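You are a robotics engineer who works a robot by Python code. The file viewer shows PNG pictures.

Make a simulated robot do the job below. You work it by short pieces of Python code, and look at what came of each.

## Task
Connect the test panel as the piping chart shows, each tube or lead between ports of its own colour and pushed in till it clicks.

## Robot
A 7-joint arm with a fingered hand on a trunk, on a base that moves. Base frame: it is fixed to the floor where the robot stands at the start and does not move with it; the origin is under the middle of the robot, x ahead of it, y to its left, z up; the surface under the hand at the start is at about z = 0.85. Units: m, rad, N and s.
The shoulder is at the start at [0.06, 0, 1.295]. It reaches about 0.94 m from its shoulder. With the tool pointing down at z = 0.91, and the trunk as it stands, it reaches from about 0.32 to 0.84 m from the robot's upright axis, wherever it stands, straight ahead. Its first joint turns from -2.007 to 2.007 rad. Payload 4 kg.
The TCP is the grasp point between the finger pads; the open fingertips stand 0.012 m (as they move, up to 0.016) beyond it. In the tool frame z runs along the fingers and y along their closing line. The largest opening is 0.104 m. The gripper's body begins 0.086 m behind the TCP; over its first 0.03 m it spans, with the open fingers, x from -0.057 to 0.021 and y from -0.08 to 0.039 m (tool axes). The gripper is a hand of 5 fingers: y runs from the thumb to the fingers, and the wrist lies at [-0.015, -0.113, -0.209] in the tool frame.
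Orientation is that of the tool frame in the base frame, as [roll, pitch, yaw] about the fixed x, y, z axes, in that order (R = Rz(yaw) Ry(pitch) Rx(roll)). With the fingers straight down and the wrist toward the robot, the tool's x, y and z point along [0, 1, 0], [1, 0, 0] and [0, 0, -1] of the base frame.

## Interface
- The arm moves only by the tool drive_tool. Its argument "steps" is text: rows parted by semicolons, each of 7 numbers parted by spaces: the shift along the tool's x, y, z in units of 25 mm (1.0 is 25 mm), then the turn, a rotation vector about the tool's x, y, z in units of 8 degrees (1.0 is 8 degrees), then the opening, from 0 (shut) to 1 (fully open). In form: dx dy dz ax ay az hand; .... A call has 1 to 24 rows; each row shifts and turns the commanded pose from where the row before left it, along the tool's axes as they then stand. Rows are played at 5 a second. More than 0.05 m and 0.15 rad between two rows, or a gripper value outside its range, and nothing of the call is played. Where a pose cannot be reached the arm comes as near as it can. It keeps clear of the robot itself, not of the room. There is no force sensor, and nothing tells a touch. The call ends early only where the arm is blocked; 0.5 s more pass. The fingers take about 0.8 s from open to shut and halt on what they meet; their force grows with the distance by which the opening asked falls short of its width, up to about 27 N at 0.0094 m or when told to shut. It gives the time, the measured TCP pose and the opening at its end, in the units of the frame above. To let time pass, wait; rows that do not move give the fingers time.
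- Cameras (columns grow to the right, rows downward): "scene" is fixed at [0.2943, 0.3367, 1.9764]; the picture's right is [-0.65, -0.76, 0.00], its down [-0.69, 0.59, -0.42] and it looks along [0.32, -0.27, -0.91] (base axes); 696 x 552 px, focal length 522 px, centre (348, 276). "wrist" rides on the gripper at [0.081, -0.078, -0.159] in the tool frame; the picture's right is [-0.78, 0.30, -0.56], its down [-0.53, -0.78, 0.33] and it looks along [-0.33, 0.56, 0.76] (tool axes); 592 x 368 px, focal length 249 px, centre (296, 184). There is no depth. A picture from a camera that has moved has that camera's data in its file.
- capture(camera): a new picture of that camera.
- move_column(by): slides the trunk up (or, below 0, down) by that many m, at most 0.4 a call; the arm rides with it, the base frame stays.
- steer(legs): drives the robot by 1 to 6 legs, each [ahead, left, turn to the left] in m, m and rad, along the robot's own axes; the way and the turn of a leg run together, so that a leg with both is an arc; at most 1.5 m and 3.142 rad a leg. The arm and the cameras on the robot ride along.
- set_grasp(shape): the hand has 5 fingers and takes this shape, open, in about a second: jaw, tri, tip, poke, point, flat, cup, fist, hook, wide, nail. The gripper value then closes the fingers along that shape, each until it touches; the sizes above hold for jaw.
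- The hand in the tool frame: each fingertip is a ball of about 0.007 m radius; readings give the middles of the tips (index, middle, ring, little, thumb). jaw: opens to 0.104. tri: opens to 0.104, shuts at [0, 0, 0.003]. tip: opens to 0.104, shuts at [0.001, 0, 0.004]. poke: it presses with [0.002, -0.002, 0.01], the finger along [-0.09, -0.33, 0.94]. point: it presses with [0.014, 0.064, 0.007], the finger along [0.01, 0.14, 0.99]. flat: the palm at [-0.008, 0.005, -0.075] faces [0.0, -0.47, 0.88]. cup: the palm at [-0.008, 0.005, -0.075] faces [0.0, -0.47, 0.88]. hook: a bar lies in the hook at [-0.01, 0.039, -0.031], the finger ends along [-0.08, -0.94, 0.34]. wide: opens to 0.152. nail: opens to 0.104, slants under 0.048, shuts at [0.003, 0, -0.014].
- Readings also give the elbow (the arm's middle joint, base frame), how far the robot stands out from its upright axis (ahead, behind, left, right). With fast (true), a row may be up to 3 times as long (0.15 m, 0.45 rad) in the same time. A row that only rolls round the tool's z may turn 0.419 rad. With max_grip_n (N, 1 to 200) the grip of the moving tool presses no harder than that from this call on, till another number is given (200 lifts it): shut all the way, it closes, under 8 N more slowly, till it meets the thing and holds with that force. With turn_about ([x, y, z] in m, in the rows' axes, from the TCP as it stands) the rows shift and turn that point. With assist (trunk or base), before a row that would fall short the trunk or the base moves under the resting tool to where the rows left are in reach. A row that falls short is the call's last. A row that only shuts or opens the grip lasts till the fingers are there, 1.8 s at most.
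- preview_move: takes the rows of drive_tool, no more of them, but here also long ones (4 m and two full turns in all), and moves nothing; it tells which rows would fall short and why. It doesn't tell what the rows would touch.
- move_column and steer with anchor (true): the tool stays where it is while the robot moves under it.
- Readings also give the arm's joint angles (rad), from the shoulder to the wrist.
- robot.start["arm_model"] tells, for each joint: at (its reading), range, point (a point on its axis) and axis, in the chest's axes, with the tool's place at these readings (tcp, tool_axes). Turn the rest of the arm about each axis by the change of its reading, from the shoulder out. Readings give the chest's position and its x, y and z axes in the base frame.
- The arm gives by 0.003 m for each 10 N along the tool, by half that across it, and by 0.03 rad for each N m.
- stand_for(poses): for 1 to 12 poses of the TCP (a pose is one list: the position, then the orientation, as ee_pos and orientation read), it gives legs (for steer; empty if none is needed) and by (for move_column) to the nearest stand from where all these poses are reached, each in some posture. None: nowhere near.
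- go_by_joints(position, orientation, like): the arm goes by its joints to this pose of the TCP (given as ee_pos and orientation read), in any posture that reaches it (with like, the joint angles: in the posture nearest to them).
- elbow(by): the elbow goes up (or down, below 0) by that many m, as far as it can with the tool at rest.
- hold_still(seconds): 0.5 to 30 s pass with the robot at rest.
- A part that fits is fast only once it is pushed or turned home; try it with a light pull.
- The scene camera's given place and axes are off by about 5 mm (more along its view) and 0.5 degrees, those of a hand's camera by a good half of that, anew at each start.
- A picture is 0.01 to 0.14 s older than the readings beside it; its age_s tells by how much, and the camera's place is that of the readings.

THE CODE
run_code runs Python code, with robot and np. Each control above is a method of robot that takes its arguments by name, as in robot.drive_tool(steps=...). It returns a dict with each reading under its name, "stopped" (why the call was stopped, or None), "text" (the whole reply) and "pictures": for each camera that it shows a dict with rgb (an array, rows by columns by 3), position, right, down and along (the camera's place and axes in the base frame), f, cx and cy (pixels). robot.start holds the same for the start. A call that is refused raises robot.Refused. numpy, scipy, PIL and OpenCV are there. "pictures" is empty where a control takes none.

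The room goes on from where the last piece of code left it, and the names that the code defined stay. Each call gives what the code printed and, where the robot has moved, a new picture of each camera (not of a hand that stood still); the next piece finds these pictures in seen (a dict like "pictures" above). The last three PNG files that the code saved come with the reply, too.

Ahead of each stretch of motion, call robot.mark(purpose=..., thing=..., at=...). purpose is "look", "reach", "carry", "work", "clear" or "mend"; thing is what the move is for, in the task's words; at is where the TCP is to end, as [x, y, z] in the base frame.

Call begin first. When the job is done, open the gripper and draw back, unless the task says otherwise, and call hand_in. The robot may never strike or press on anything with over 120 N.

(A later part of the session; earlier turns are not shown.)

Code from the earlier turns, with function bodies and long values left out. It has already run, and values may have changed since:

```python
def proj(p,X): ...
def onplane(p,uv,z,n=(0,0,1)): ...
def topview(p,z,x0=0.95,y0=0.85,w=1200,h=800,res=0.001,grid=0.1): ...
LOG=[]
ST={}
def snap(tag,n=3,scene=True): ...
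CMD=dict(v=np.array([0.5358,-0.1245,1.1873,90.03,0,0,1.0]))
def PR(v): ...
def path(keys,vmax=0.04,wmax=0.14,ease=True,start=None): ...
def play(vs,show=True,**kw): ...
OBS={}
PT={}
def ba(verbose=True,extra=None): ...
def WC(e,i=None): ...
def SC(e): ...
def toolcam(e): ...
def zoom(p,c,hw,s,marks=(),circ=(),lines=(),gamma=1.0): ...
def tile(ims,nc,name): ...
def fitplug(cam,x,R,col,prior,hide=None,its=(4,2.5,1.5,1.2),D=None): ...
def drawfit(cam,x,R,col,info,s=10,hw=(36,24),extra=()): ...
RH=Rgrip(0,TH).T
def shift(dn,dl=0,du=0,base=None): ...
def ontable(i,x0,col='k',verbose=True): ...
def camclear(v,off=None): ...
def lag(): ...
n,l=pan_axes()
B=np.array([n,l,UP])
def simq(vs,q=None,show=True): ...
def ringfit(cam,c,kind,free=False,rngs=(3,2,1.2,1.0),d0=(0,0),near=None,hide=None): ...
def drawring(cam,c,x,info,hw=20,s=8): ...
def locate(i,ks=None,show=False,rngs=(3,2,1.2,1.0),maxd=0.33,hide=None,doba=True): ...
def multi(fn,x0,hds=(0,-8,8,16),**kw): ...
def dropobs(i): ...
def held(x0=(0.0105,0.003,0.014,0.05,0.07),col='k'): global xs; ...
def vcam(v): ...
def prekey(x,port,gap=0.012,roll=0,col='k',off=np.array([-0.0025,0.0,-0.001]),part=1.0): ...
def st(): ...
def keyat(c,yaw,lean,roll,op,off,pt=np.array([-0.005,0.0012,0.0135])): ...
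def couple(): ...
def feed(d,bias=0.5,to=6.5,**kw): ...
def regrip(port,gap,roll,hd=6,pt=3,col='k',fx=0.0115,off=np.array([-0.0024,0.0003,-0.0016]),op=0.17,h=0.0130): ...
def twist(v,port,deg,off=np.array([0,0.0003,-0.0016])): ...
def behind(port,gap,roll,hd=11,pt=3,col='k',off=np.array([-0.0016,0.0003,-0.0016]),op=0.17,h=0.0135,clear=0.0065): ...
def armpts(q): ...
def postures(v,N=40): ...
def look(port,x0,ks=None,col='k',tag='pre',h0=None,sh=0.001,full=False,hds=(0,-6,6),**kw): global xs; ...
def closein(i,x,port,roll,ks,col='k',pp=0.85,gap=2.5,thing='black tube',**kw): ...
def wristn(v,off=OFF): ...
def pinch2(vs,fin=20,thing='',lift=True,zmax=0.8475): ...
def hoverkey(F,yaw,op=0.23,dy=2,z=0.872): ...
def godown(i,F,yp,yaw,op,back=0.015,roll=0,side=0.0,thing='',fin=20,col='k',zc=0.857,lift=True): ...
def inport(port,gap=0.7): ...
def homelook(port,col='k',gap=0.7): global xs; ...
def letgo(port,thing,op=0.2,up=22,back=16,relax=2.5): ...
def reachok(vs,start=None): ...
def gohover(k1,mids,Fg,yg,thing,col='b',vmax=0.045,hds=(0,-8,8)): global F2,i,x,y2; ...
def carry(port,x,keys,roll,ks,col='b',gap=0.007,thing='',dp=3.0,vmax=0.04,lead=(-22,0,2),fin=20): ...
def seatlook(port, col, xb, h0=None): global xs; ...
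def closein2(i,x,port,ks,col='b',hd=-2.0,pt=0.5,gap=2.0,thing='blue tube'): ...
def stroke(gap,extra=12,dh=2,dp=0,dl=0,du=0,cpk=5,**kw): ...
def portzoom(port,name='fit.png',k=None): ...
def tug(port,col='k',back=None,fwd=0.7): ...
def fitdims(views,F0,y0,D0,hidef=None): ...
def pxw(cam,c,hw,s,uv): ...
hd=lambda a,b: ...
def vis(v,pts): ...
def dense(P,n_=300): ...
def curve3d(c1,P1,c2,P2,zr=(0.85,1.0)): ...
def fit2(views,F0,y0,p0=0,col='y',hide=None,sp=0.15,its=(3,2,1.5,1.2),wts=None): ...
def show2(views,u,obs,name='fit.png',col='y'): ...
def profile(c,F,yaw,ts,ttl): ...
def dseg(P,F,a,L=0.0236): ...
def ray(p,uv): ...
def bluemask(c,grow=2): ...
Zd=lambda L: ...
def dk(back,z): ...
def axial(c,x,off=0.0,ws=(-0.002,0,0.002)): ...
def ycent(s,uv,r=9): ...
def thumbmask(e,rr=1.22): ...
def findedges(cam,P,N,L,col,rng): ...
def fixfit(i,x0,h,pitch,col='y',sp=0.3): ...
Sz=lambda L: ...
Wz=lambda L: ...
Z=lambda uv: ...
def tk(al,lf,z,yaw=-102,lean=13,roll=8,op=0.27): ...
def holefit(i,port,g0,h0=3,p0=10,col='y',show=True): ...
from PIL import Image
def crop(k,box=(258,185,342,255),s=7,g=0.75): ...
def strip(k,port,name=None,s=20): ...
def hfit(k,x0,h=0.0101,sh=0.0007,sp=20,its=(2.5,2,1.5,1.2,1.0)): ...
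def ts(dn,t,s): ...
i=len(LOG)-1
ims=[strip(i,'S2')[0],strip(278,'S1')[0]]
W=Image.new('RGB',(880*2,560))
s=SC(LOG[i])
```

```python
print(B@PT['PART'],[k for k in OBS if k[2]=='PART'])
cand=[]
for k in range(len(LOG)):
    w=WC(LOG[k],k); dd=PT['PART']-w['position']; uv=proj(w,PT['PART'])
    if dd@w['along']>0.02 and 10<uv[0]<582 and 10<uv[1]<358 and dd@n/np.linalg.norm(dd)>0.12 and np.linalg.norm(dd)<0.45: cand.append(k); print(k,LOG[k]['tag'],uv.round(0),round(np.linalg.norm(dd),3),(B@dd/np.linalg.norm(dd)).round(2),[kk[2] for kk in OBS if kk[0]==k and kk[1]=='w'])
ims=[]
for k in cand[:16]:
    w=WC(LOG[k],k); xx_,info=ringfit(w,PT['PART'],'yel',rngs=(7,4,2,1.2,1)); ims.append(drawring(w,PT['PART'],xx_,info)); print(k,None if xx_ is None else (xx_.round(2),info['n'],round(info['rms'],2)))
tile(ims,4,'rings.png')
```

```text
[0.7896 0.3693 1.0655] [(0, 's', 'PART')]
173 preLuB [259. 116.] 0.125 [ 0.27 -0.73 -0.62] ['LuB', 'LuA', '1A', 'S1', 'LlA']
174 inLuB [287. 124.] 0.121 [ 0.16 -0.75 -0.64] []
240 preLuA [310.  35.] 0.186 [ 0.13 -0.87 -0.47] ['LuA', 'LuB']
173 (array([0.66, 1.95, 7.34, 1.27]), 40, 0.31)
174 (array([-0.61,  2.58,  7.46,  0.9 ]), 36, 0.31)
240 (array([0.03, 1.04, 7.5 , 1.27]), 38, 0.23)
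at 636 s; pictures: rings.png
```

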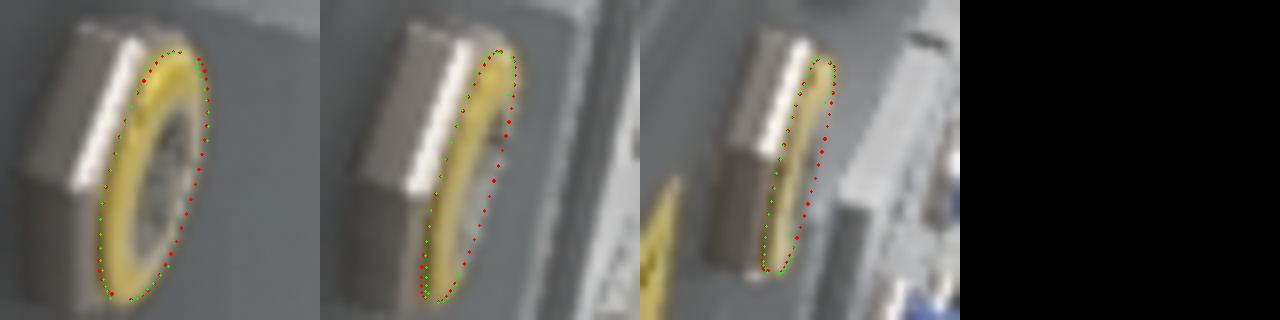

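```python
for k in (173,240):
    w=WC(LOG[k],k); xx_,info=ringfit(w,PT['PART'],'yel',rngs=(7,4,2,1.2,1)); OBS[(k,'w','PART')]=proj(w,PT['PART'])+xx_[:2]
dropobs(311) if False else None
ba(False); print({k:(B@PT[k]*1e3).round(1).tolist() for k in ('PART','GATE','S1','S2','LuB','LuA','RuB','RuA')})
s=SC(LOG[-1]); uA,oA=fit2([s],np.array([0.5735,0.3765,0.8567]),119,0,sp=0.02); show2([s],uA,oA,'fit.png')
FA=uA[:3].copy(); yA=np.degrees(uA[3])
hov=hoverkey(FA,yA,0.25,2)
vo=shift(3); vo[6]=0.24; u_=B@(PR(vo)[1]@RH[:,2]); k1=shift(-19,u_[1]*21,u_[2]*21,base=vo)
m1=np.array([0.70,0.075,1.085,8,25,0,0.24]); m2=np.array([0.62,0.25,1.04,68,28,0,0.25]); m3=hov.copy(); m3[:3]+=[0.003,-0.015,0.05]; m3[3]-=8
vs=path([k1,m1,m2,m3,hov],vmax=0.045,start=vo)
print(len(vs),min(camclear(v) for v in vs),max(wristn(v)[0] for v in vs),reachok(vs),simq(vs,show=False)[-1].round(2))
for v in vs:
    c=vcam(v); dd=PT['PART']-c['position']; print(v[:4].round(3),proj(c,PT['PART']).round(0),(B@dd/np.linalg.norm(dd)).round(2))
```

```text
{'PART': [789.3, 369.4, 1064.8], 'GATE': [789.7, -110.9, 1064.6], 'S1': [789.8, 185.4, 1049.5], 'S2': [789.8, 129.3, 1049.5], 'LuB': [789.5, 373.5, 989.7], 'LuA': [789.4, 461.1, 989.5], 'RuB': [789.9, -146.8, 989.4], 'RuA': [789.7, -58.9, 989.5]}
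[0.5727 0.3777 0.8567] [118.8  -0.5] [70]
19 36.1 0.675 True [ 0.49  1.34  0.84  1.97  0.06 -0.2  -0.72]
[ 0.778  0.044  1.055 -8.666] [-145. 1359.] [ 0.01  0.71 -0.7 ]
[ 0.741  0.054  1.074 -4.343] [-212.  928.] [ 0.2   0.64 -0.74]
[0.713 0.066 1.083 3.36 ] [-218.  636.] [ 0.36  0.58 -0.74]
[ 0.693  0.082  1.085 11.083] [-173.  445.] [ 0.47  0.51 -0.72]
[ 0.678  0.101  1.083 18.819] [-107.  310.] [ 0.56  0.45 -0.7 ]
[ 0.666  0.124  1.079 26.561] [-38. 218.] [ 0.64  0.38 -0.67]
[ 0.655  0.147  1.074 34.305] [ 28. 154.] [ 0.71  0.32 -0.63]
[ 0.646  0.172  1.068 42.05 ] [ 88. 110.] [ 0.76  0.26 -0.6 ]
[ 0.638  0.197  1.061 49.797] [142.  80.] [ 0.8   0.2  -0.56]
[ 0.63   0.221  1.052 57.544] [193.  59.] [ 0.84  0.15 -0.52]
[ 0.623  0.243  1.043 65.29 ] [239.  45.] [ 0.87  0.12 -0.48]
[ 0.615  0.263  1.033 73.033] [284.  35.] [ 0.89  0.09 -0.44]
[ 0.608  0.282  1.019 80.775] [329.  25.] [ 0.92  0.07 -0.4 ]
[ 0.601  0.3    1.002 88.515] [379.  15.] [ 0.94  0.05 -0.34]
[ 0.595  0.318  0.981 96.258] [437.   2.] [ 0.96  0.04 -0.27]
[  0.589   0.335   0.956 104.005] [512. -15.] [ 0.98  0.02 -0.2 ]
[  0.585   0.351   0.926 111.757] [622. -45.] [ 0.99  0.   -0.11]
[  0.582   0.364   0.887 118.692] [ 825. -125.] [ 1.   -0.02  0.02]
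[  0.581   0.368   0.872 120.773] [ 940. -177.] [ 1.   -0.02  0.07]
at 636 s; pictures: scene, wrist, fit.png
```

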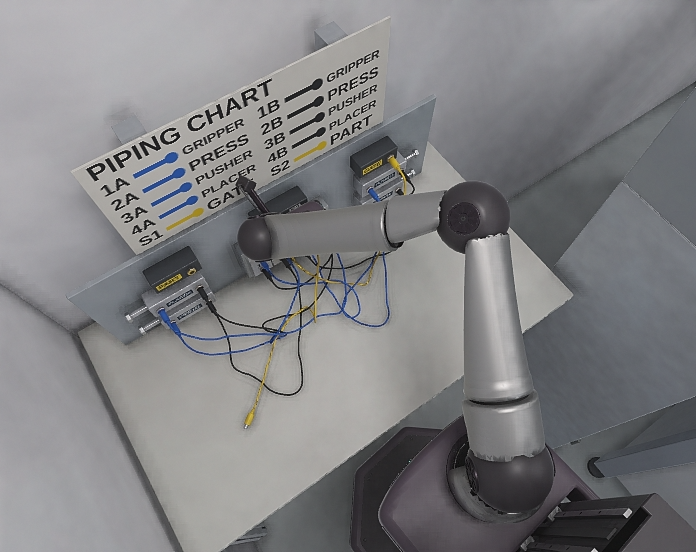

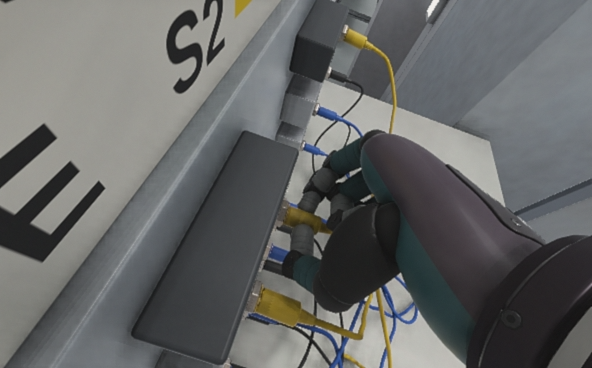

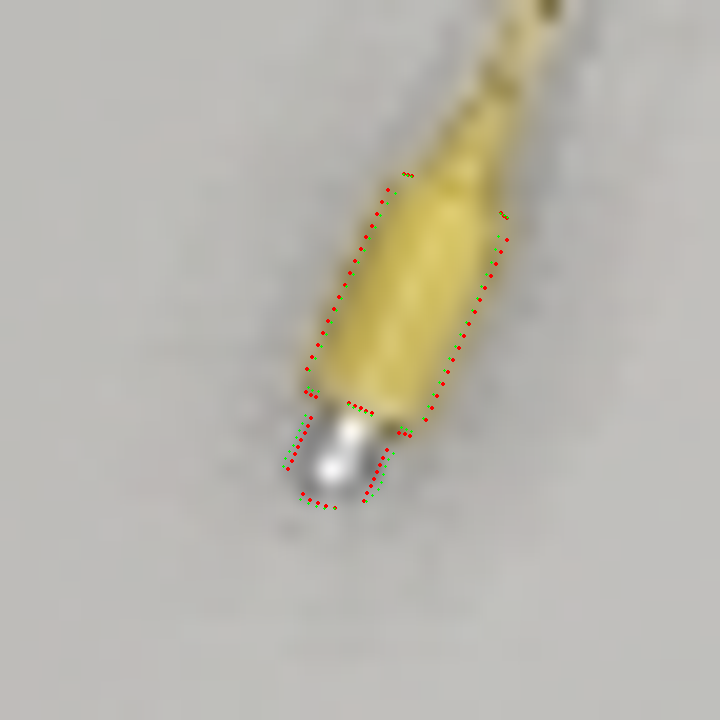

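```python
k1=letgo('S2','second yellow lead plug',0.24,relax=3,up=21,back=19)
vs=path([k1,m1,m2,m3,hov],vmax=0.045)
robot.mark(purpose='reach',thing='second yellow lead, plug for PART',at=[float(a) for a in hov[:3]])
play(vs); e=snap('hover'); i=len(LOG)-1; w=WC(e,i)
tm=thumbmask(e); uA,oA=fit2([w],FA,yA,0,hide=[tm],sp=0.02,its=(5,3,2,1.5,1.2)); show2([w],uA,oA,'fit.png')
s=SC(e); zoom(s,proj(s,PT['S2']-0.03*n),(50,40),10).save('z.png')
```

```text
t 641.4 pos [0.5795 0.3662 0.8689] err mm [-2.  -2.  -3.1] deg [-0.32  0.25  0.11] open 0.0257 q [ 0.55  1.39  0.9   1.97  0.4  -0.22 -1.12] elb [0.4931, -0.0578, 1.2656] chest [0.1423, 0.1194, 1.203]
[0.5735 0.3769 0.8567] [118.7  -0.7] [55]
at 641 s; pictures: scene, wrist, fit.png, z.png
```

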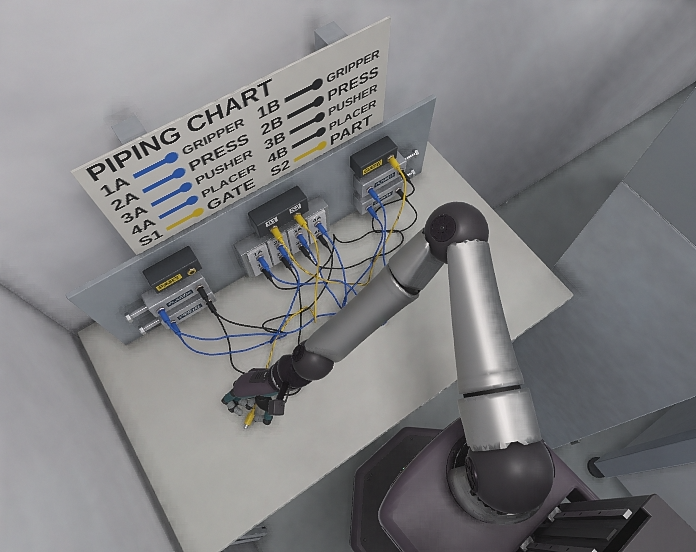

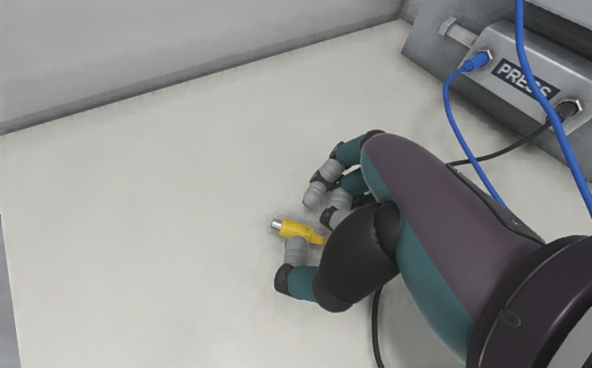

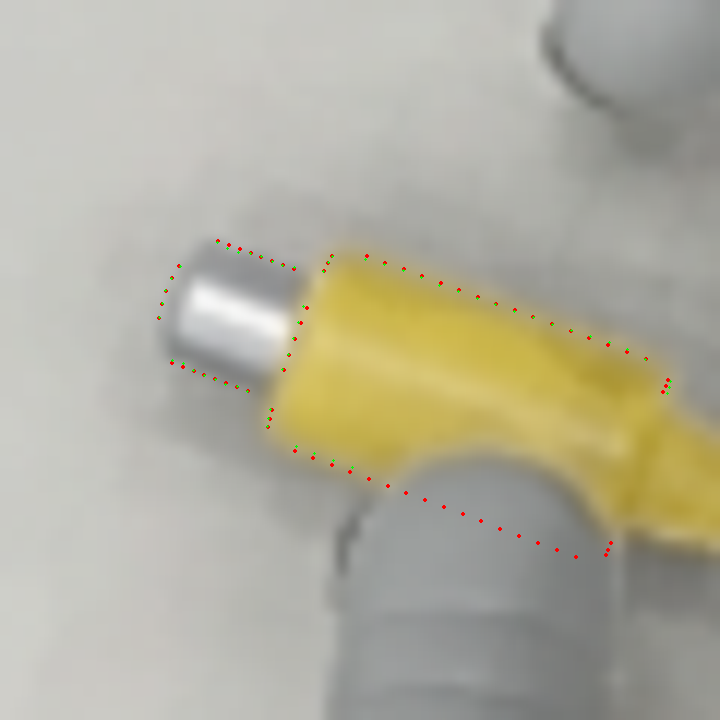

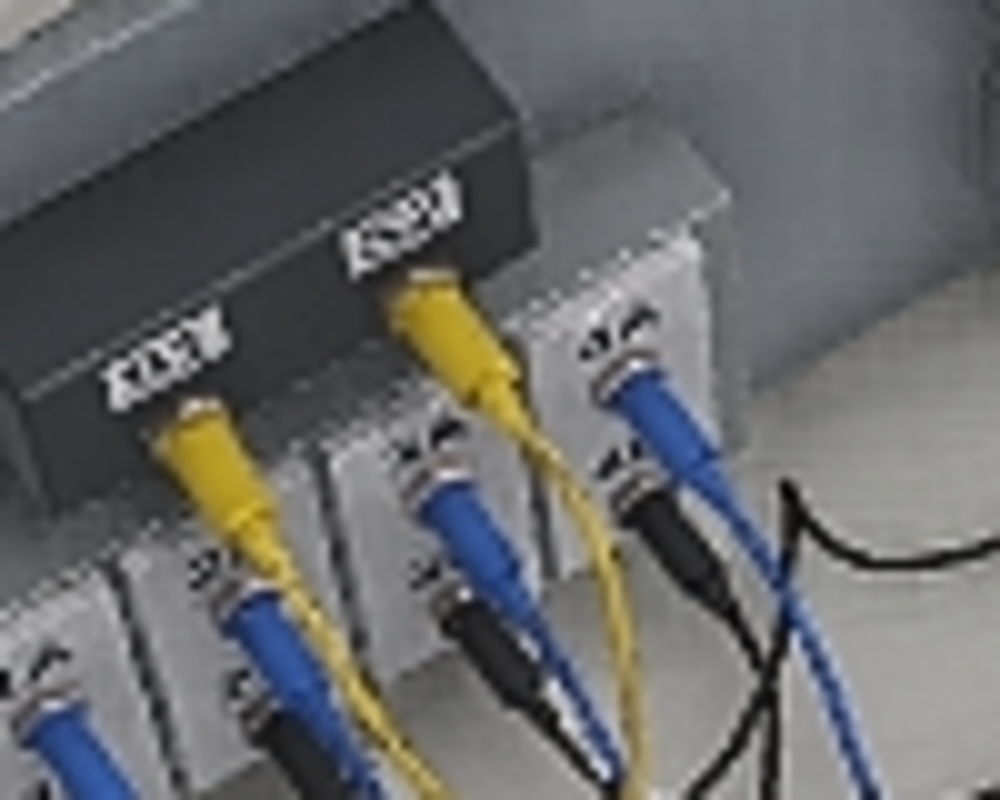

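```python
FA=uA[:3].copy(); yA=np.degrees(uA[3])
ok=godown(i,FA,yA,yA+1,0.25,back=0.0165,thing='second yellow lead, plug for PART',col='y')
if ok:
    i,x=held((0.0115,0.002,0.014,0.0,0.05),'y'); ipick=i
    x,info=hfit(i,x,h=0.0105,sh=0.002)
```

```text
t 642.4 pos [0.582  0.3674 0.8446] err mm [-1.5 -1.  -1.6] deg [-0.37  0.34  0.28] open 0.0258 q [ 0.55  1.47  0.89  1.93  0.35 -0.24 -1.12] elb [0.4952, -0.0606, 1.2355] chest [0.1423, 0.1194, 1.2031]
t 644.9 pos [0.5819 0.3666 0.8623] err mm [-1.6 -1.8 -1.9] deg [-0.37  0.34  0.28] open 0.005 q [ 0.55  1.42  0.9   1.96  0.38 -0.24 -1.1 ] elb [0.4952, -0.0605, 1.2566] chest [0.1423, 0.1194, 1.203]
fit [11.7  2.9  9.8] [2.5 0.2] {'end': (3, -0.18), 'body': (20, 0.11), 'front': (6, 0.09), 'tip': (13, 0.23), 'rim': (5, -0.09), 'rear': (3, -0.27)}
tips [[-3.1, -9.2, 12.6], [-4.7, 13.9, 14.7]] op 0.005
324 [11.7  3.  10. ] [2.5 0.1] y at pinch 2.3 {'end': (3, -0.18), 'body': (20, 0.11), 'front': (6, 0.07), 'tip': (13, 0.23), 'rim': (5, -0.08), 'rear': (3, -0.19)}
at 645 s; pictures: scene, wrist, fit.png
```

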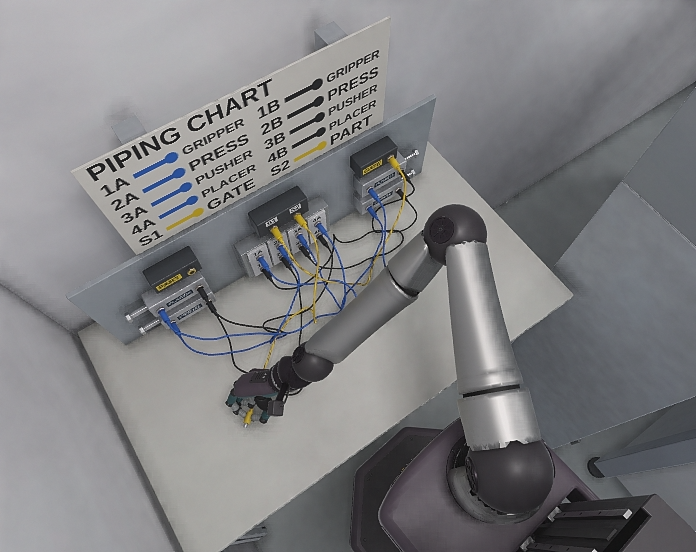

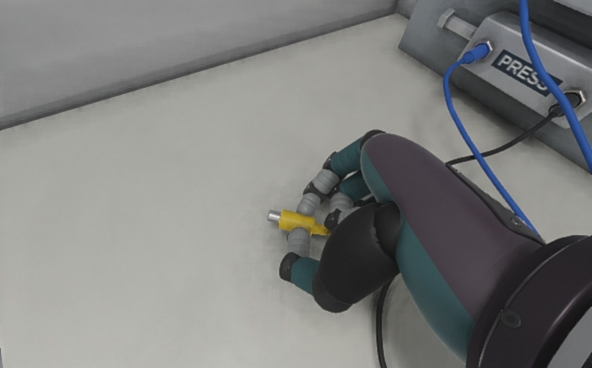

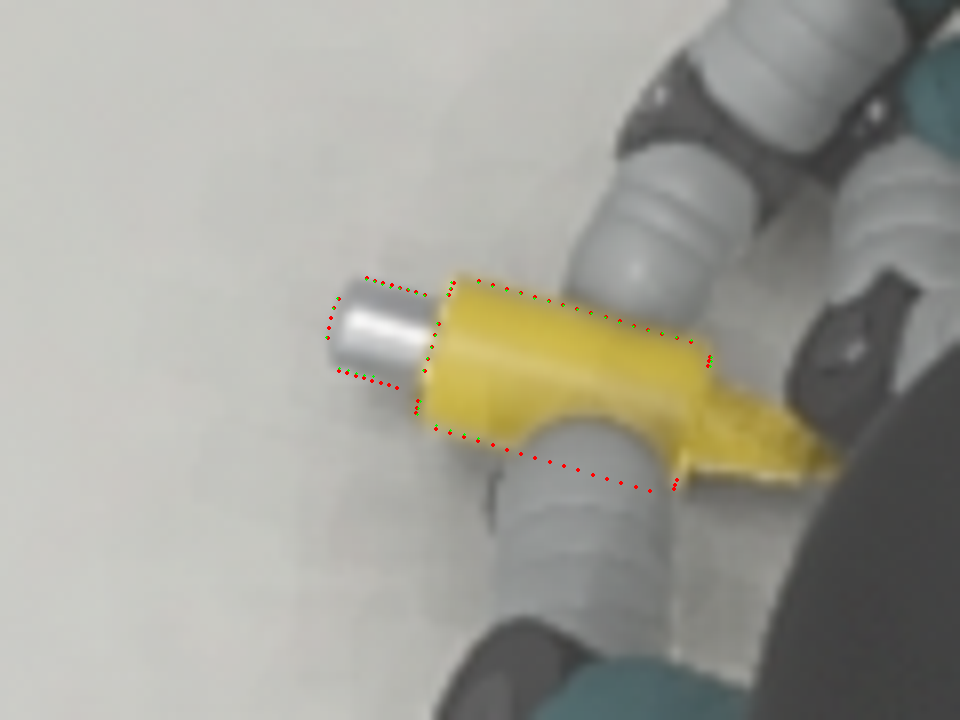

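```python
xA=x.copy()
k1=np.array([0.59,0.35,0.945,107,29,0,0]); k2=np.array([0.62,0.322,1.022,68,28,0,0]); k3=np.array([0.675,0.30,1.062,25,27,0,0])
vs=path([k1,k2,k3],vmax=0.03); print(len(vs),reachok(vs),simq(vs,show=False)[-1].round(2))
robot.mark(purpose='carry',thing='second yellow lead plug to port PART',at=[float(a) for a in prekey(x,'PART',0.007,0,'y')[:3]])
play(vs,max_grip_n=20); e=snap('mid',n=4); i=len(LOG)-1
for pp in (2,8):
    x0=xA.copy(); x0[4]=np.radians(pp); x0[2]=0.010+0.0157*x0[4]; x,info=hfit(i,x0,h=0.010,its=(4,3,2,1.5,1.2))
drawfit(toolcam(e),x,RH,'y',info,s=12,hw=(40,30)).save('fit.png')
s=SC(LOG[i]); topview(s,0.855,x0=0.88,y0=0.50,w=1200,h=860,res=0.0005,grid=0.05).save('top.png')
old=PT['PART'].copy(); locate(i,['PART'],show=True,rngs=(4,3,2,1.2,1)); print((B@(PT['PART']-old)*1e3).round(2),B@PT['PART'])
```

```text
15 True [ 0.05  0.72  0.87  1.9   1.61 -1.22 -0.22]
t 648.3 pos [0.6724 0.3    1.0596] err mm [-2.6  0.  -2.4] deg [-0.29  0.07  0.32] open 0.0034 q [ 0.27  1.03  1.27  1.92  1.35 -1.57 -0.24] elb [0.4876, 0.0376, 1.3866] chest [0.142, 0.1202, 1.2047]
325 [11.8  3.5 12. ] [-0.1  8.4] y at pinch 3.5 {'end': (3, -0.02), 'body': (21, 0.2), 'front': (6, -0.06), 'tip': (13, 0.17), 'rim': (5, 0.08)}
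325 [11.8  3.5 12. ] [-0.1  8.4] y at pinch 3.5 {'end': (3, -0.02), 'body': (21, 0.2), 'front': (6, -0.06), 'tip': (13, 0.17), 'rim': (5, 0.08)}
found {'PART': [0.7, 0.3]} 
resid {'PART': [-0.0, -0.0]} nz [-0.3 -0.1 -0.2 -0.1  0.2  0. ]
[ 0.02 -0.2  -0.16] [0.7893 0.3692 1.0646]
at 649 s; pictures: scene, wrist, fit.png, top.png, rings.png
```

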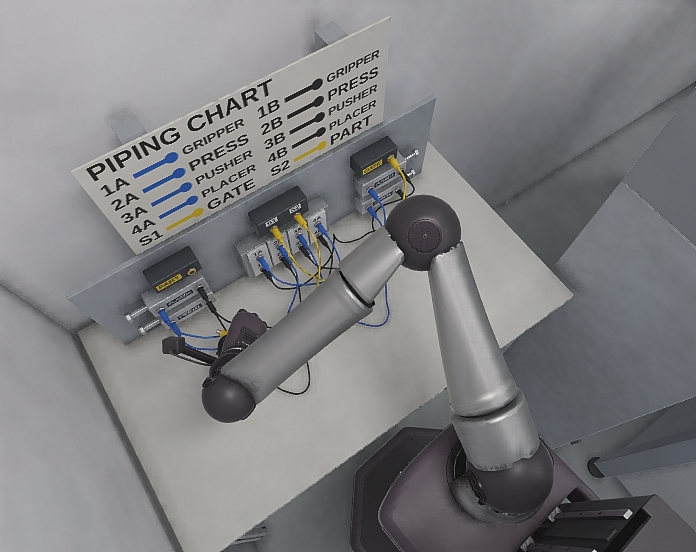

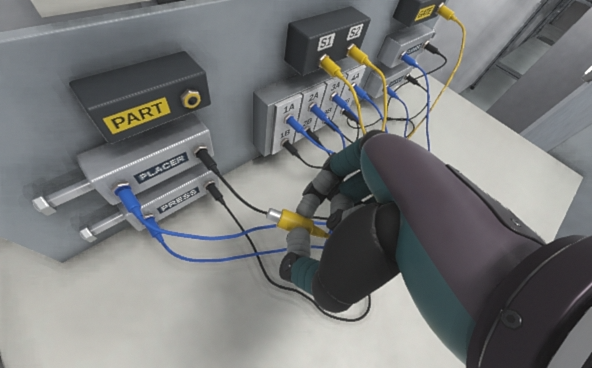

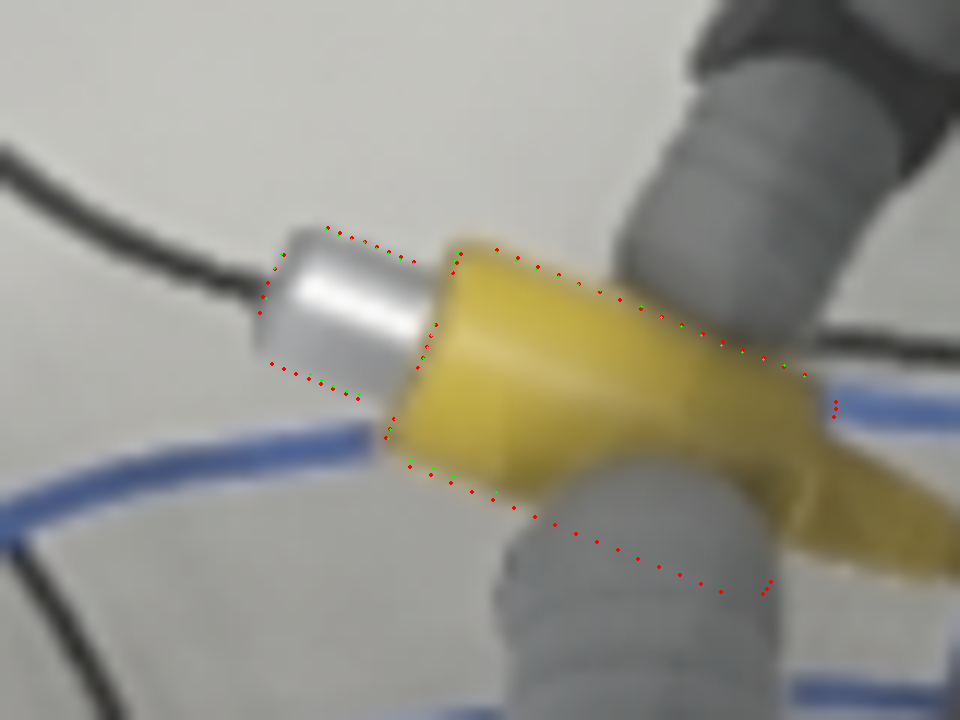

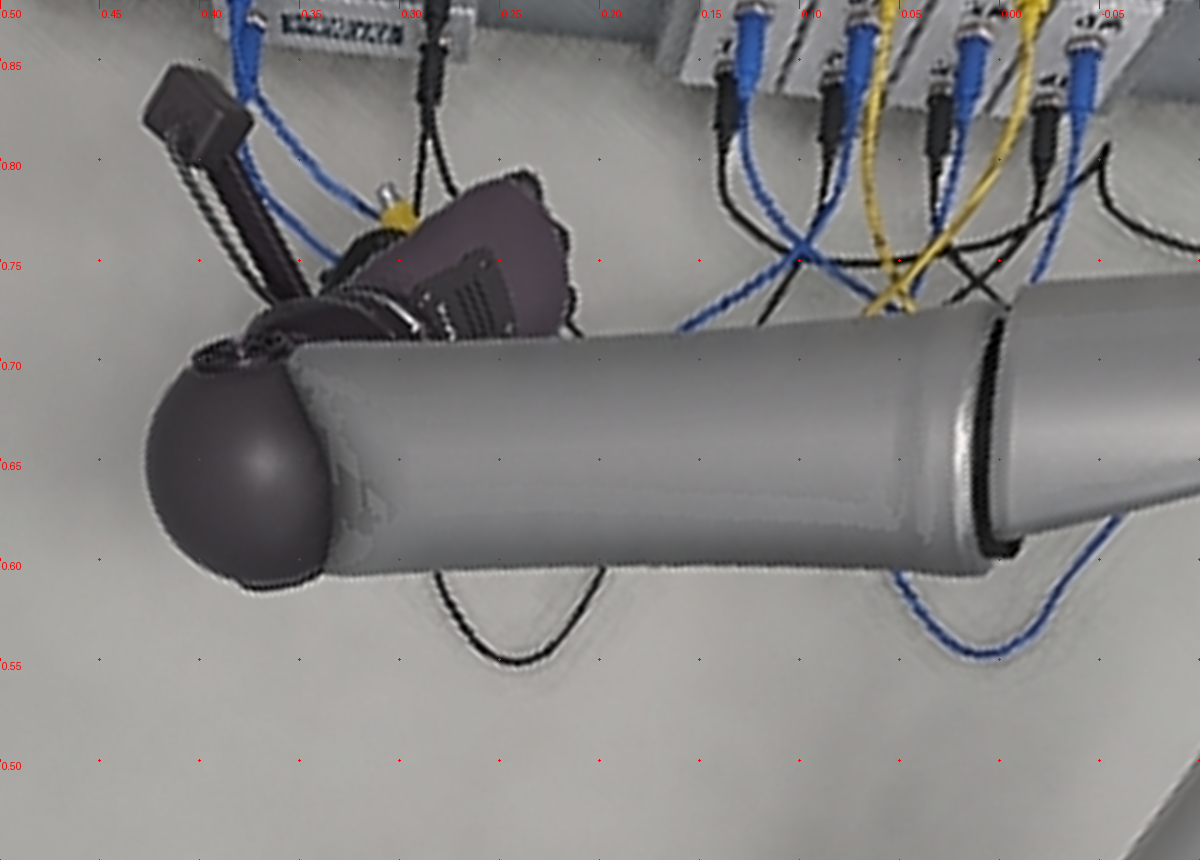

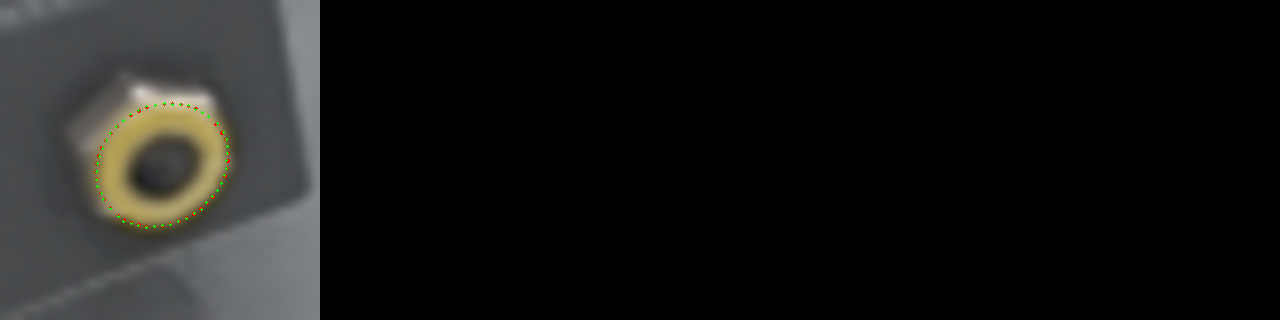

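```python
e=snap('mid',n=4); i=len(LOG)-1
print(e['op'],(e['tips'][[0,4]]@RH*1e3).round(1).tolist(),ST['r']['text'][:600])
ims=[crop(k,box=(258,185,342,255),s=7) for k in (324,325,i,272,274,308)]
W=Image.new('RGB',(588*3,490*2)); [W.paste(im,(588*(k%3),490*(k//3))) for k,im in enumerate(ims)]; W.save('cmp.png')
xx,inf=fitplug(toolcam(e),x,RH,'y',lambda x:[(x[4]-0.1)/0.3],thumbmask(e),its=(3,2,1.5,1.2)); print((xx[:3]*1e3).round(1),np.degrees(xx[3:]).round(1),'h',round((xx[2]-(xx[0]+0.0045)*np.sin(xx[4]))*1e3,1))
```

```text
0.0034 [[-3.2, -8.0, 11.5], [-4.3, 14.3, 13.5]] t: 648.3
ee_pos: [0.6724, 0.3, 1.0596]
orientation: [3.137, -0.468, 0.444]
opening: 0.0034
shape: nail
fingertips: [[0.003, 0.008, -0.0116], [-0.0081, -0.0023, -0.0589], [-0.0248, -0.0049, -0.0648], [-0.0367, -0.0055, -0.07], [0.003, -0.0143, -0.0138]]
joint angles: [0.272, 1.03, 1.267, 1.915, 1.349, -1.569, -0.243]
elbow: [0.4876, 0.0376, 1.3866]
joints allow a turn about the tool's z of: [4.538, -5.585]
trunk travel left (down, up): [-0.785, 0.205]
robot x, y, heading: [0.1404, 0.118, -0.006]
stands out: [0.551, 0.276, 0.293, 0.276]
chest position: [0.142, 0.1202, 1.2047]
chest axes: [[1.0, 
[12.5  0.8  6.6] [0.7 8.8] h 3.9
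at 649 s; pictures: cmp.png
```

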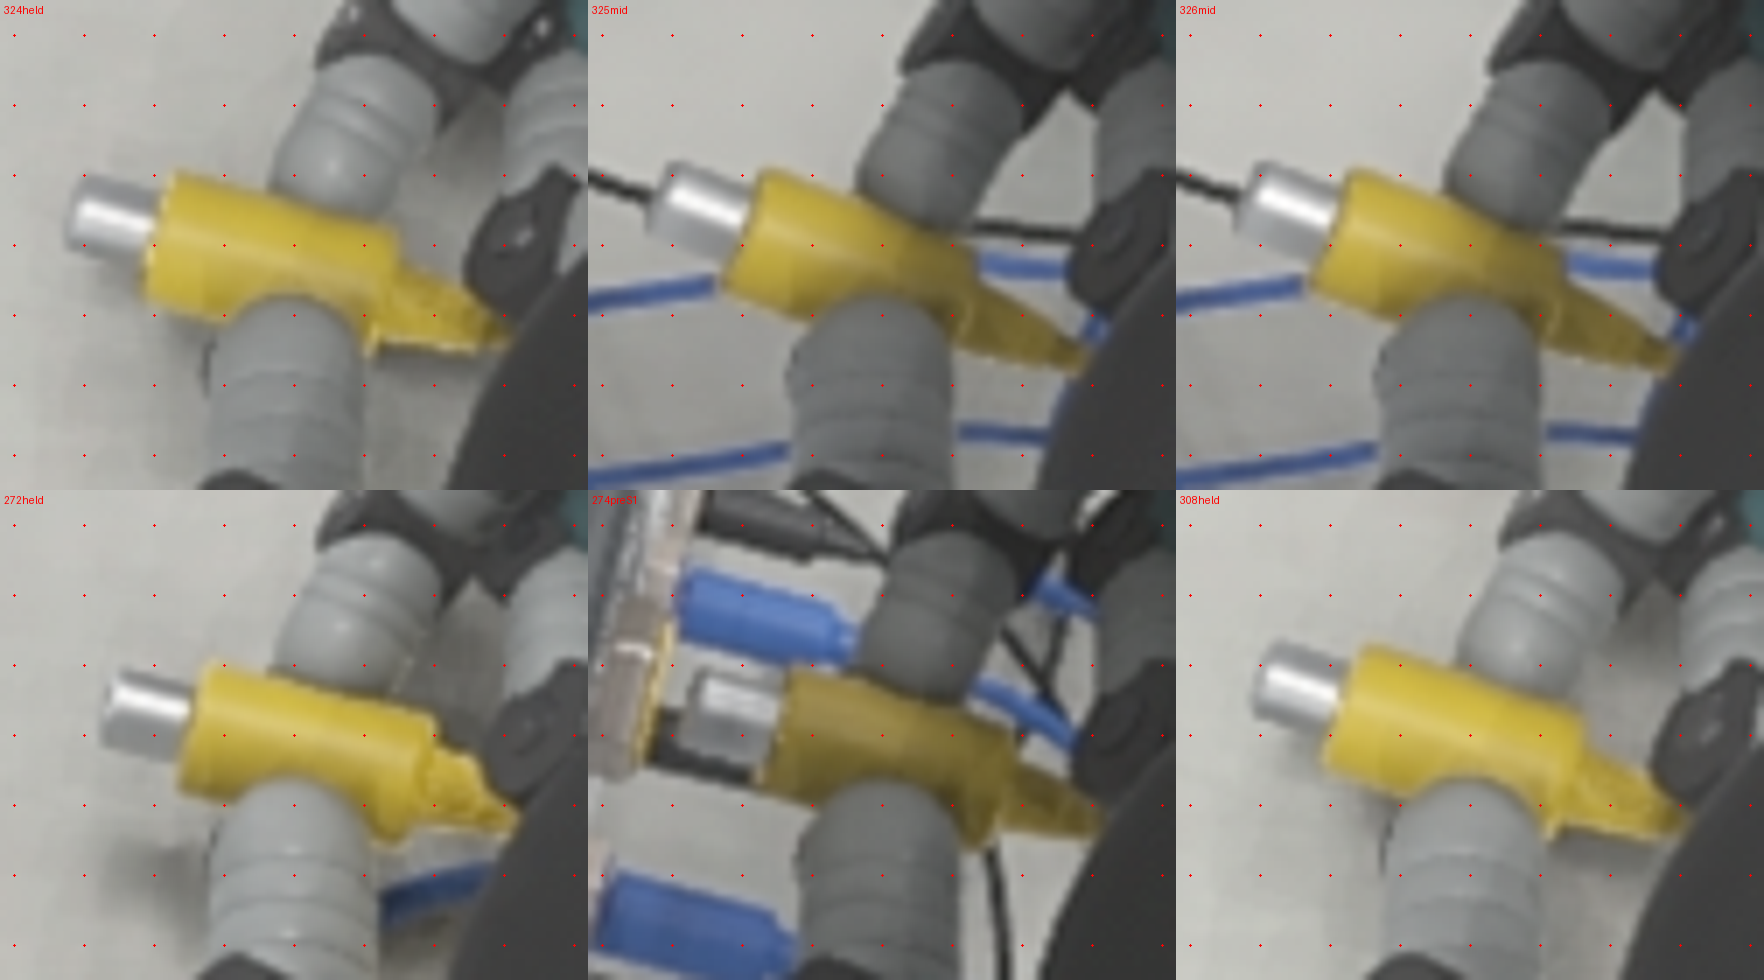

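```python
w=WC(LOG[i],i)
for px in ((240,228),(255,255),(270,280),(300,295),(350,320),(368,300),(165,245),(200,260),(250,257)): print(px,onplane(w,np.array(px,float),0.853).round(3))
topview(w,0.853,x0=0.86,y0=0.52,w=1000,h=850,res=0.0004,grid=0.05).save('tv.png')
c=np.array([0.595,0.385,0.857]); yw=100
dn_=keyat(c,yw,30,-1,0,np.array([-0.0018,-0.0015,-0.0016])); print(dn_.round(4))
a1=np.array([0.625,0.335,1.005,62,28,0,0]); a2=dn_.copy(); a2[2]+=0.05; a2[3]-=6; a2[1]-=0.004; a3=dn_.copy(); a3[2]+=0.0055
vs=path([a1,a2,a3],vmax=0.035); print(len(vs),reachok(vs))
```

```text
(240, 228) [0.77  0.282 0.853]
(255, 255) [0.721 0.294 0.853]
(270, 280) [0.679 0.303 0.853]
(300, 295) [0.634 0.287 0.853]
(350, 320) [0.562 0.262 0.853]
(368, 300) [0.557 0.222 0.853]
(165, 245) [0.823 0.377 0.853]
(200, 260) [0.771 0.355 0.853]
(250, 257) [0.724 0.301 0.853]
[  0.5973   0.3917   0.8451 100.      30.      -1.       0.    ]
12 True
at 649 s; pictures: scene, wrist, tv.png
```

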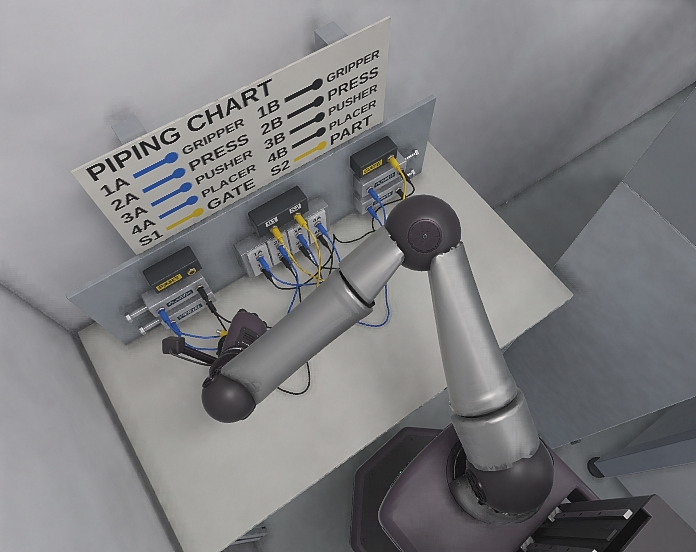

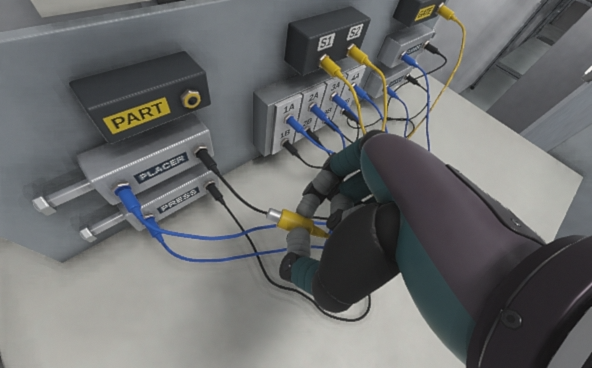

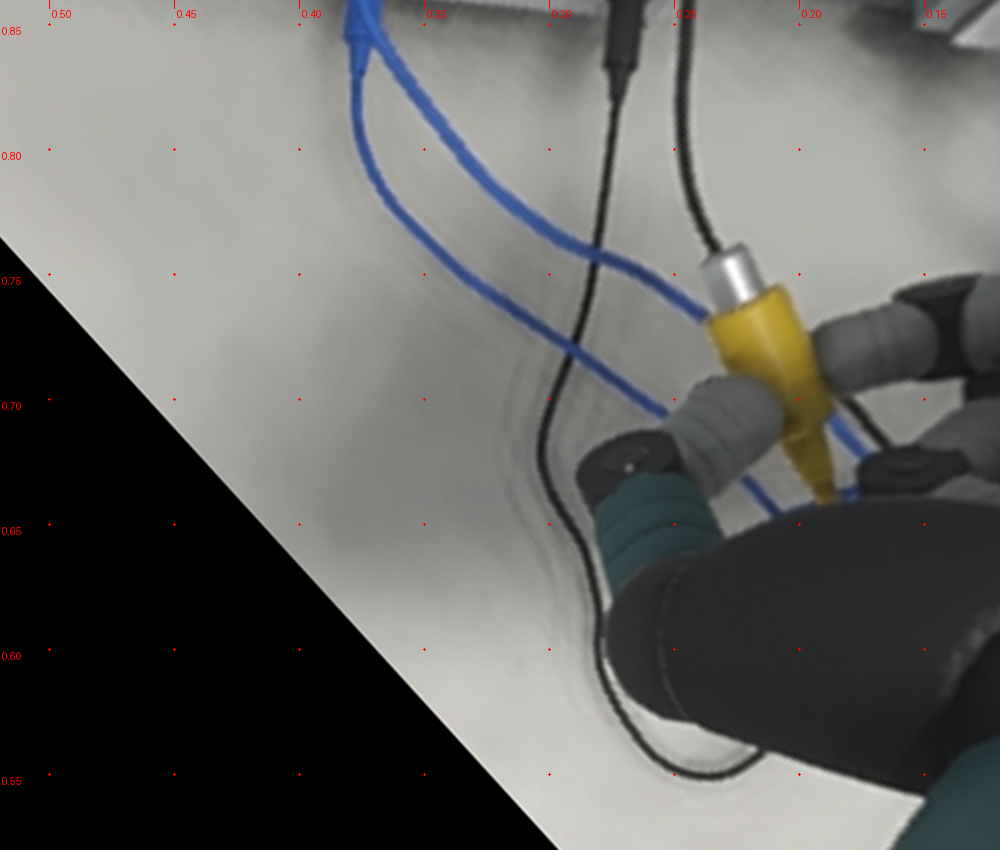

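```python
robot.mark(purpose='mend',thing='second yellow lead plug: slipping in the pinch, rest it on the table for a deeper grip',at=[float(a) for a in dn_[:3]])
play(vs,max_grip_n=20); e=snap('rest'); i=len(LOG)-1; st()
x0=x.copy(); x0[2]=0.008; x0[4]=0.03; x0[1]=0.002
xr,info=multi(lambda u:ontable(i,u,'y'),x0,hds=(0,-6,6)); print((xr[:3]*1e3).round(1),np.degrees(xr[3:]).round(1))
drawfit(toolcam(e),xr,RH,'y',info,s=12,hw=(40,30)).save('fit.png')
```

```text
t 651.5 pos [0.594  0.3906 0.8477] err mm [-3.3 -1.1 -2.9] deg [-0.24  0.19  0.11] open 0.003 q [ 0.42  1.49  0.89  2.01  0.2  -0.68 -0.66] elb [0.5182, -0.0252, 1.2315] chest [0.1416, 0.1195, 1.2049]
lag [-3.2 -1.4 -2.9] pos [548.5 452.3 847.7] tips [[-3.2, -8.0, 11.5], [-5.5, 14.3, 14.5]] op 0.003
fit [12.5  1.   8.9] [-5.1  0.2] {'end': (2, -0.91), 'body': (10, 0.1), 'front': (6, -0.19), 'tip': (11, -0.1), 'rim': (5, 0.51), 'rear': (3, -0.02)}
[12.5  1.   8.9] [-5.1  0.2]
at 652 s; pictures: scene, wrist, fit.png
```

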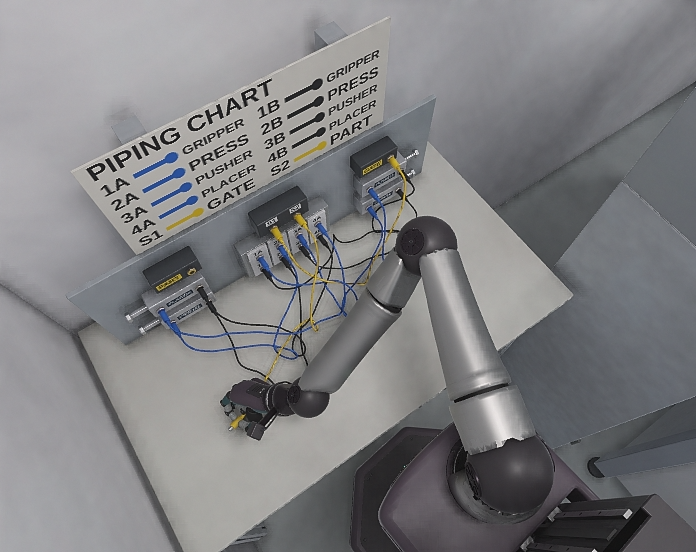

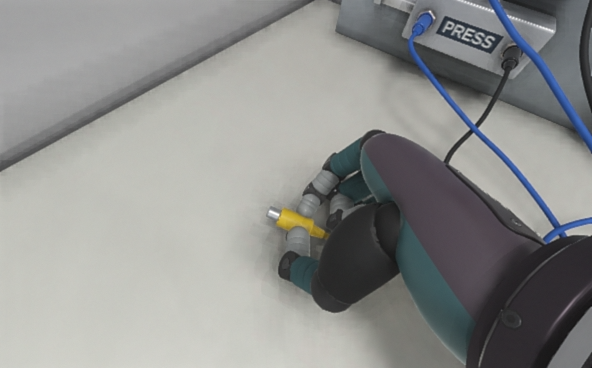

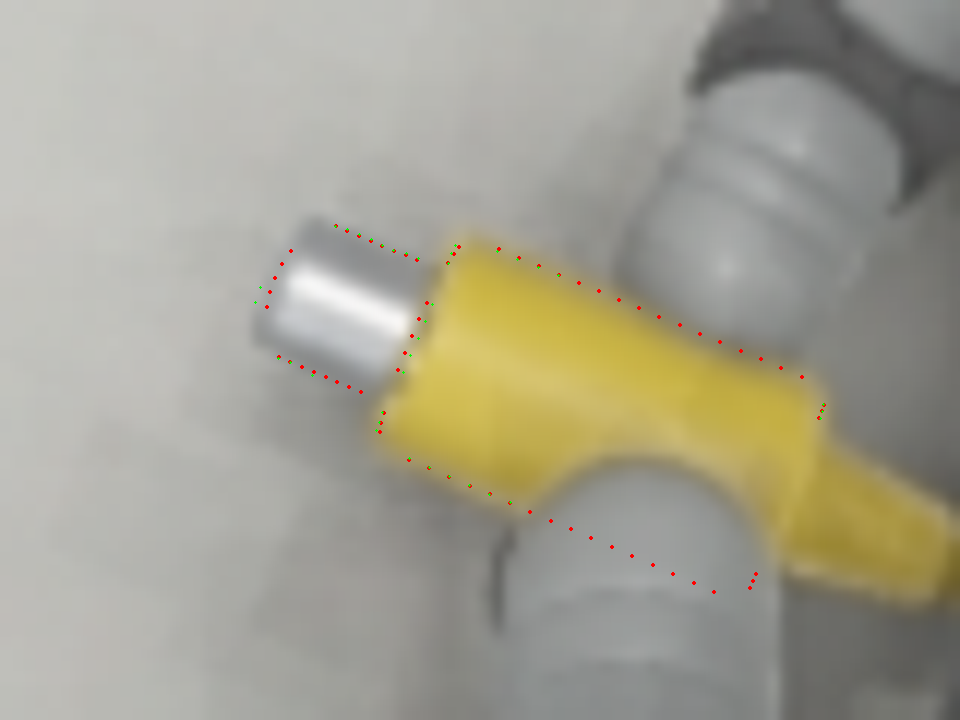

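```python
v=CMD['v'].copy(); v[2]-=0.001; v[6]=0.17; v2=v.copy(); v2[2]=0.8447
play([v,v2,v2],max_grip_n=200); st()
e=snap('rest'); i=len(LOG)-1
xr,info=multi(lambda u:ontable(i,u,'y'),np.array([0.012,0.001,0.012,-0.05,0.0]),hds=(0,-6,6))
drawfit(toolcam(e),xr,RH,'y',info,s=12,hw=(40,30)).save('fit.png')
```

```text
t 652.7 pos [0.5943 0.3904 0.8438] err mm [-3.  -1.3 -0.9] deg [-0.25  0.23 -0.04] open 0.0234 q [ 0.42  1.5   0.88  2.    0.19 -0.67 -0.66] elb [0.5177, -0.0235, 1.2288] chest [0.1412, 0.1195, 1.2049]
lag [-2.9 -1.6 -0.9] pos [548.8 452.1 843.8] tips [[-4.3, -15.8, 14.7], [-4.4, 18.7, 16.2]] op 0.0234
fit [11.6  1.4 13.4] [1.8 0.3] {'end': (4, -0.17), 'body': (18, 0.19), 'front': (6, -0.01), 'tip': (11, 0.05), 'rim': (5, 0.09), 'rear': (3, -0.09)}
at 653 s; pictures: scene, wrist, fit.png
```

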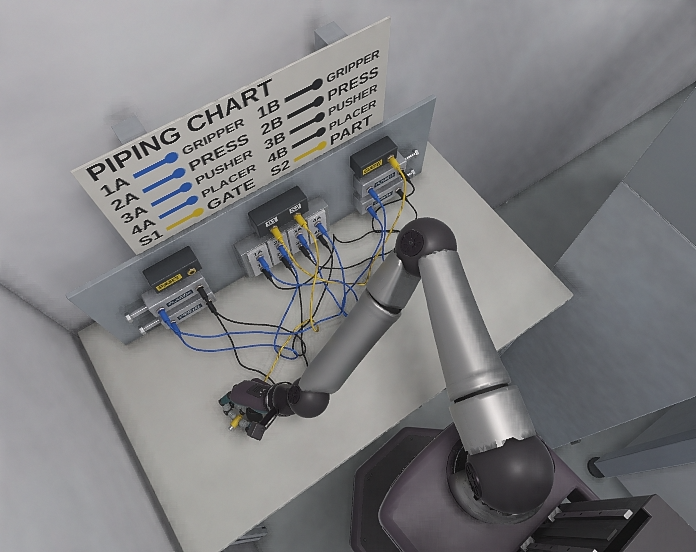

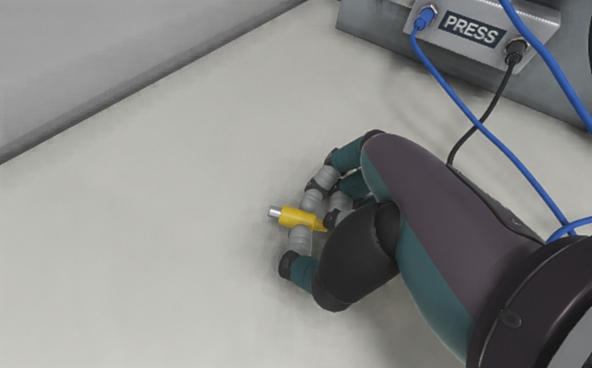

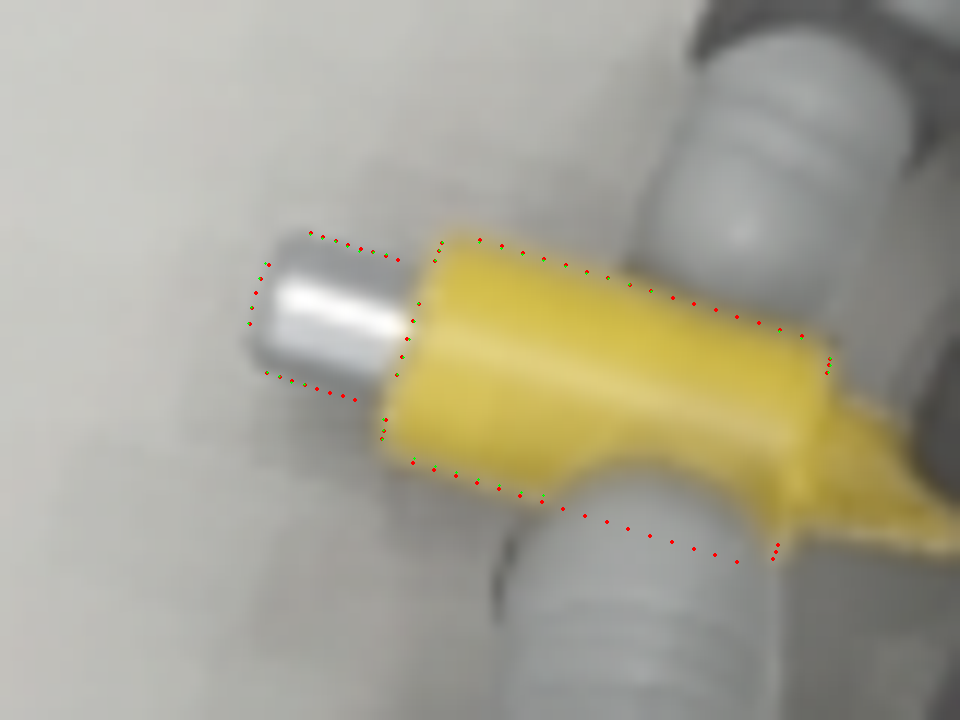

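```python
v=CMD['v'].copy(); v[6]=0; play([v],max_grip_n=5,show=False); st()
u1=v.copy(); u1[2]+=0.008; u2=v.copy(); u2[2]+=0.02
play([v,v,u1,u2],max_grip_n=20); st()
e=snap('held'); i=len(LOG)-1; ipick=i
x,inf=fitplug(toolcam(e),np.array([0.0116,0.0014,0.012,0.02,0.01]),RH,'y',lambda x:[(x[4]-0.02)/0.3],thumbmask(e),its=(4,3,2,1.5,1.2)); print((x[:3]*1e3).round(1),np.degrees(x[3:]).round(1),'h',round((x[2]-(x[0]+0.0045)*np.sin(x[4]))*1e3,1),len(inf['m']))
ims=[crop(k,box=(258,185,342,255),s=7) for k in (324,i,308)]
W=Image.new('RGB',(588*3,490)); [W.paste(im,(588*(k%3),490*(k//3))) for k,im in enumerate(ims)]; W.save('cmp.png')
```

```text
lag [-1.7 -2.6 -1.1] pos [550.  451.1 843.6] tips [[-4.3, -11.4, 13.2], [-4.8, 12.7, 15.3]] op 0.0096
t 655.9 pos [0.5972 0.3884 0.8625] err mm [-0.1 -3.3 -2.2] deg [-0.36  0.21 -0.15] open 0.0075 q [ 0.42  1.44  0.9   2.03  0.23 -0.67 -0.66] elb [0.5142, -0.0223, 1.2515] chest [0.1416, 0.1195, 1.2049]
lag [ 0.2 -3.3 -2.2] pos [551.9 450.4 862.5] tips [[-4.7, -9.9, 13.3], [-5.2, 12.8, 14.3]] op 0.0075
[12.1  2.3  9.7] [ 4.3 -0.6] h 9.8 49
at 656 s; pictures: scene, wrist, cmp.png
```

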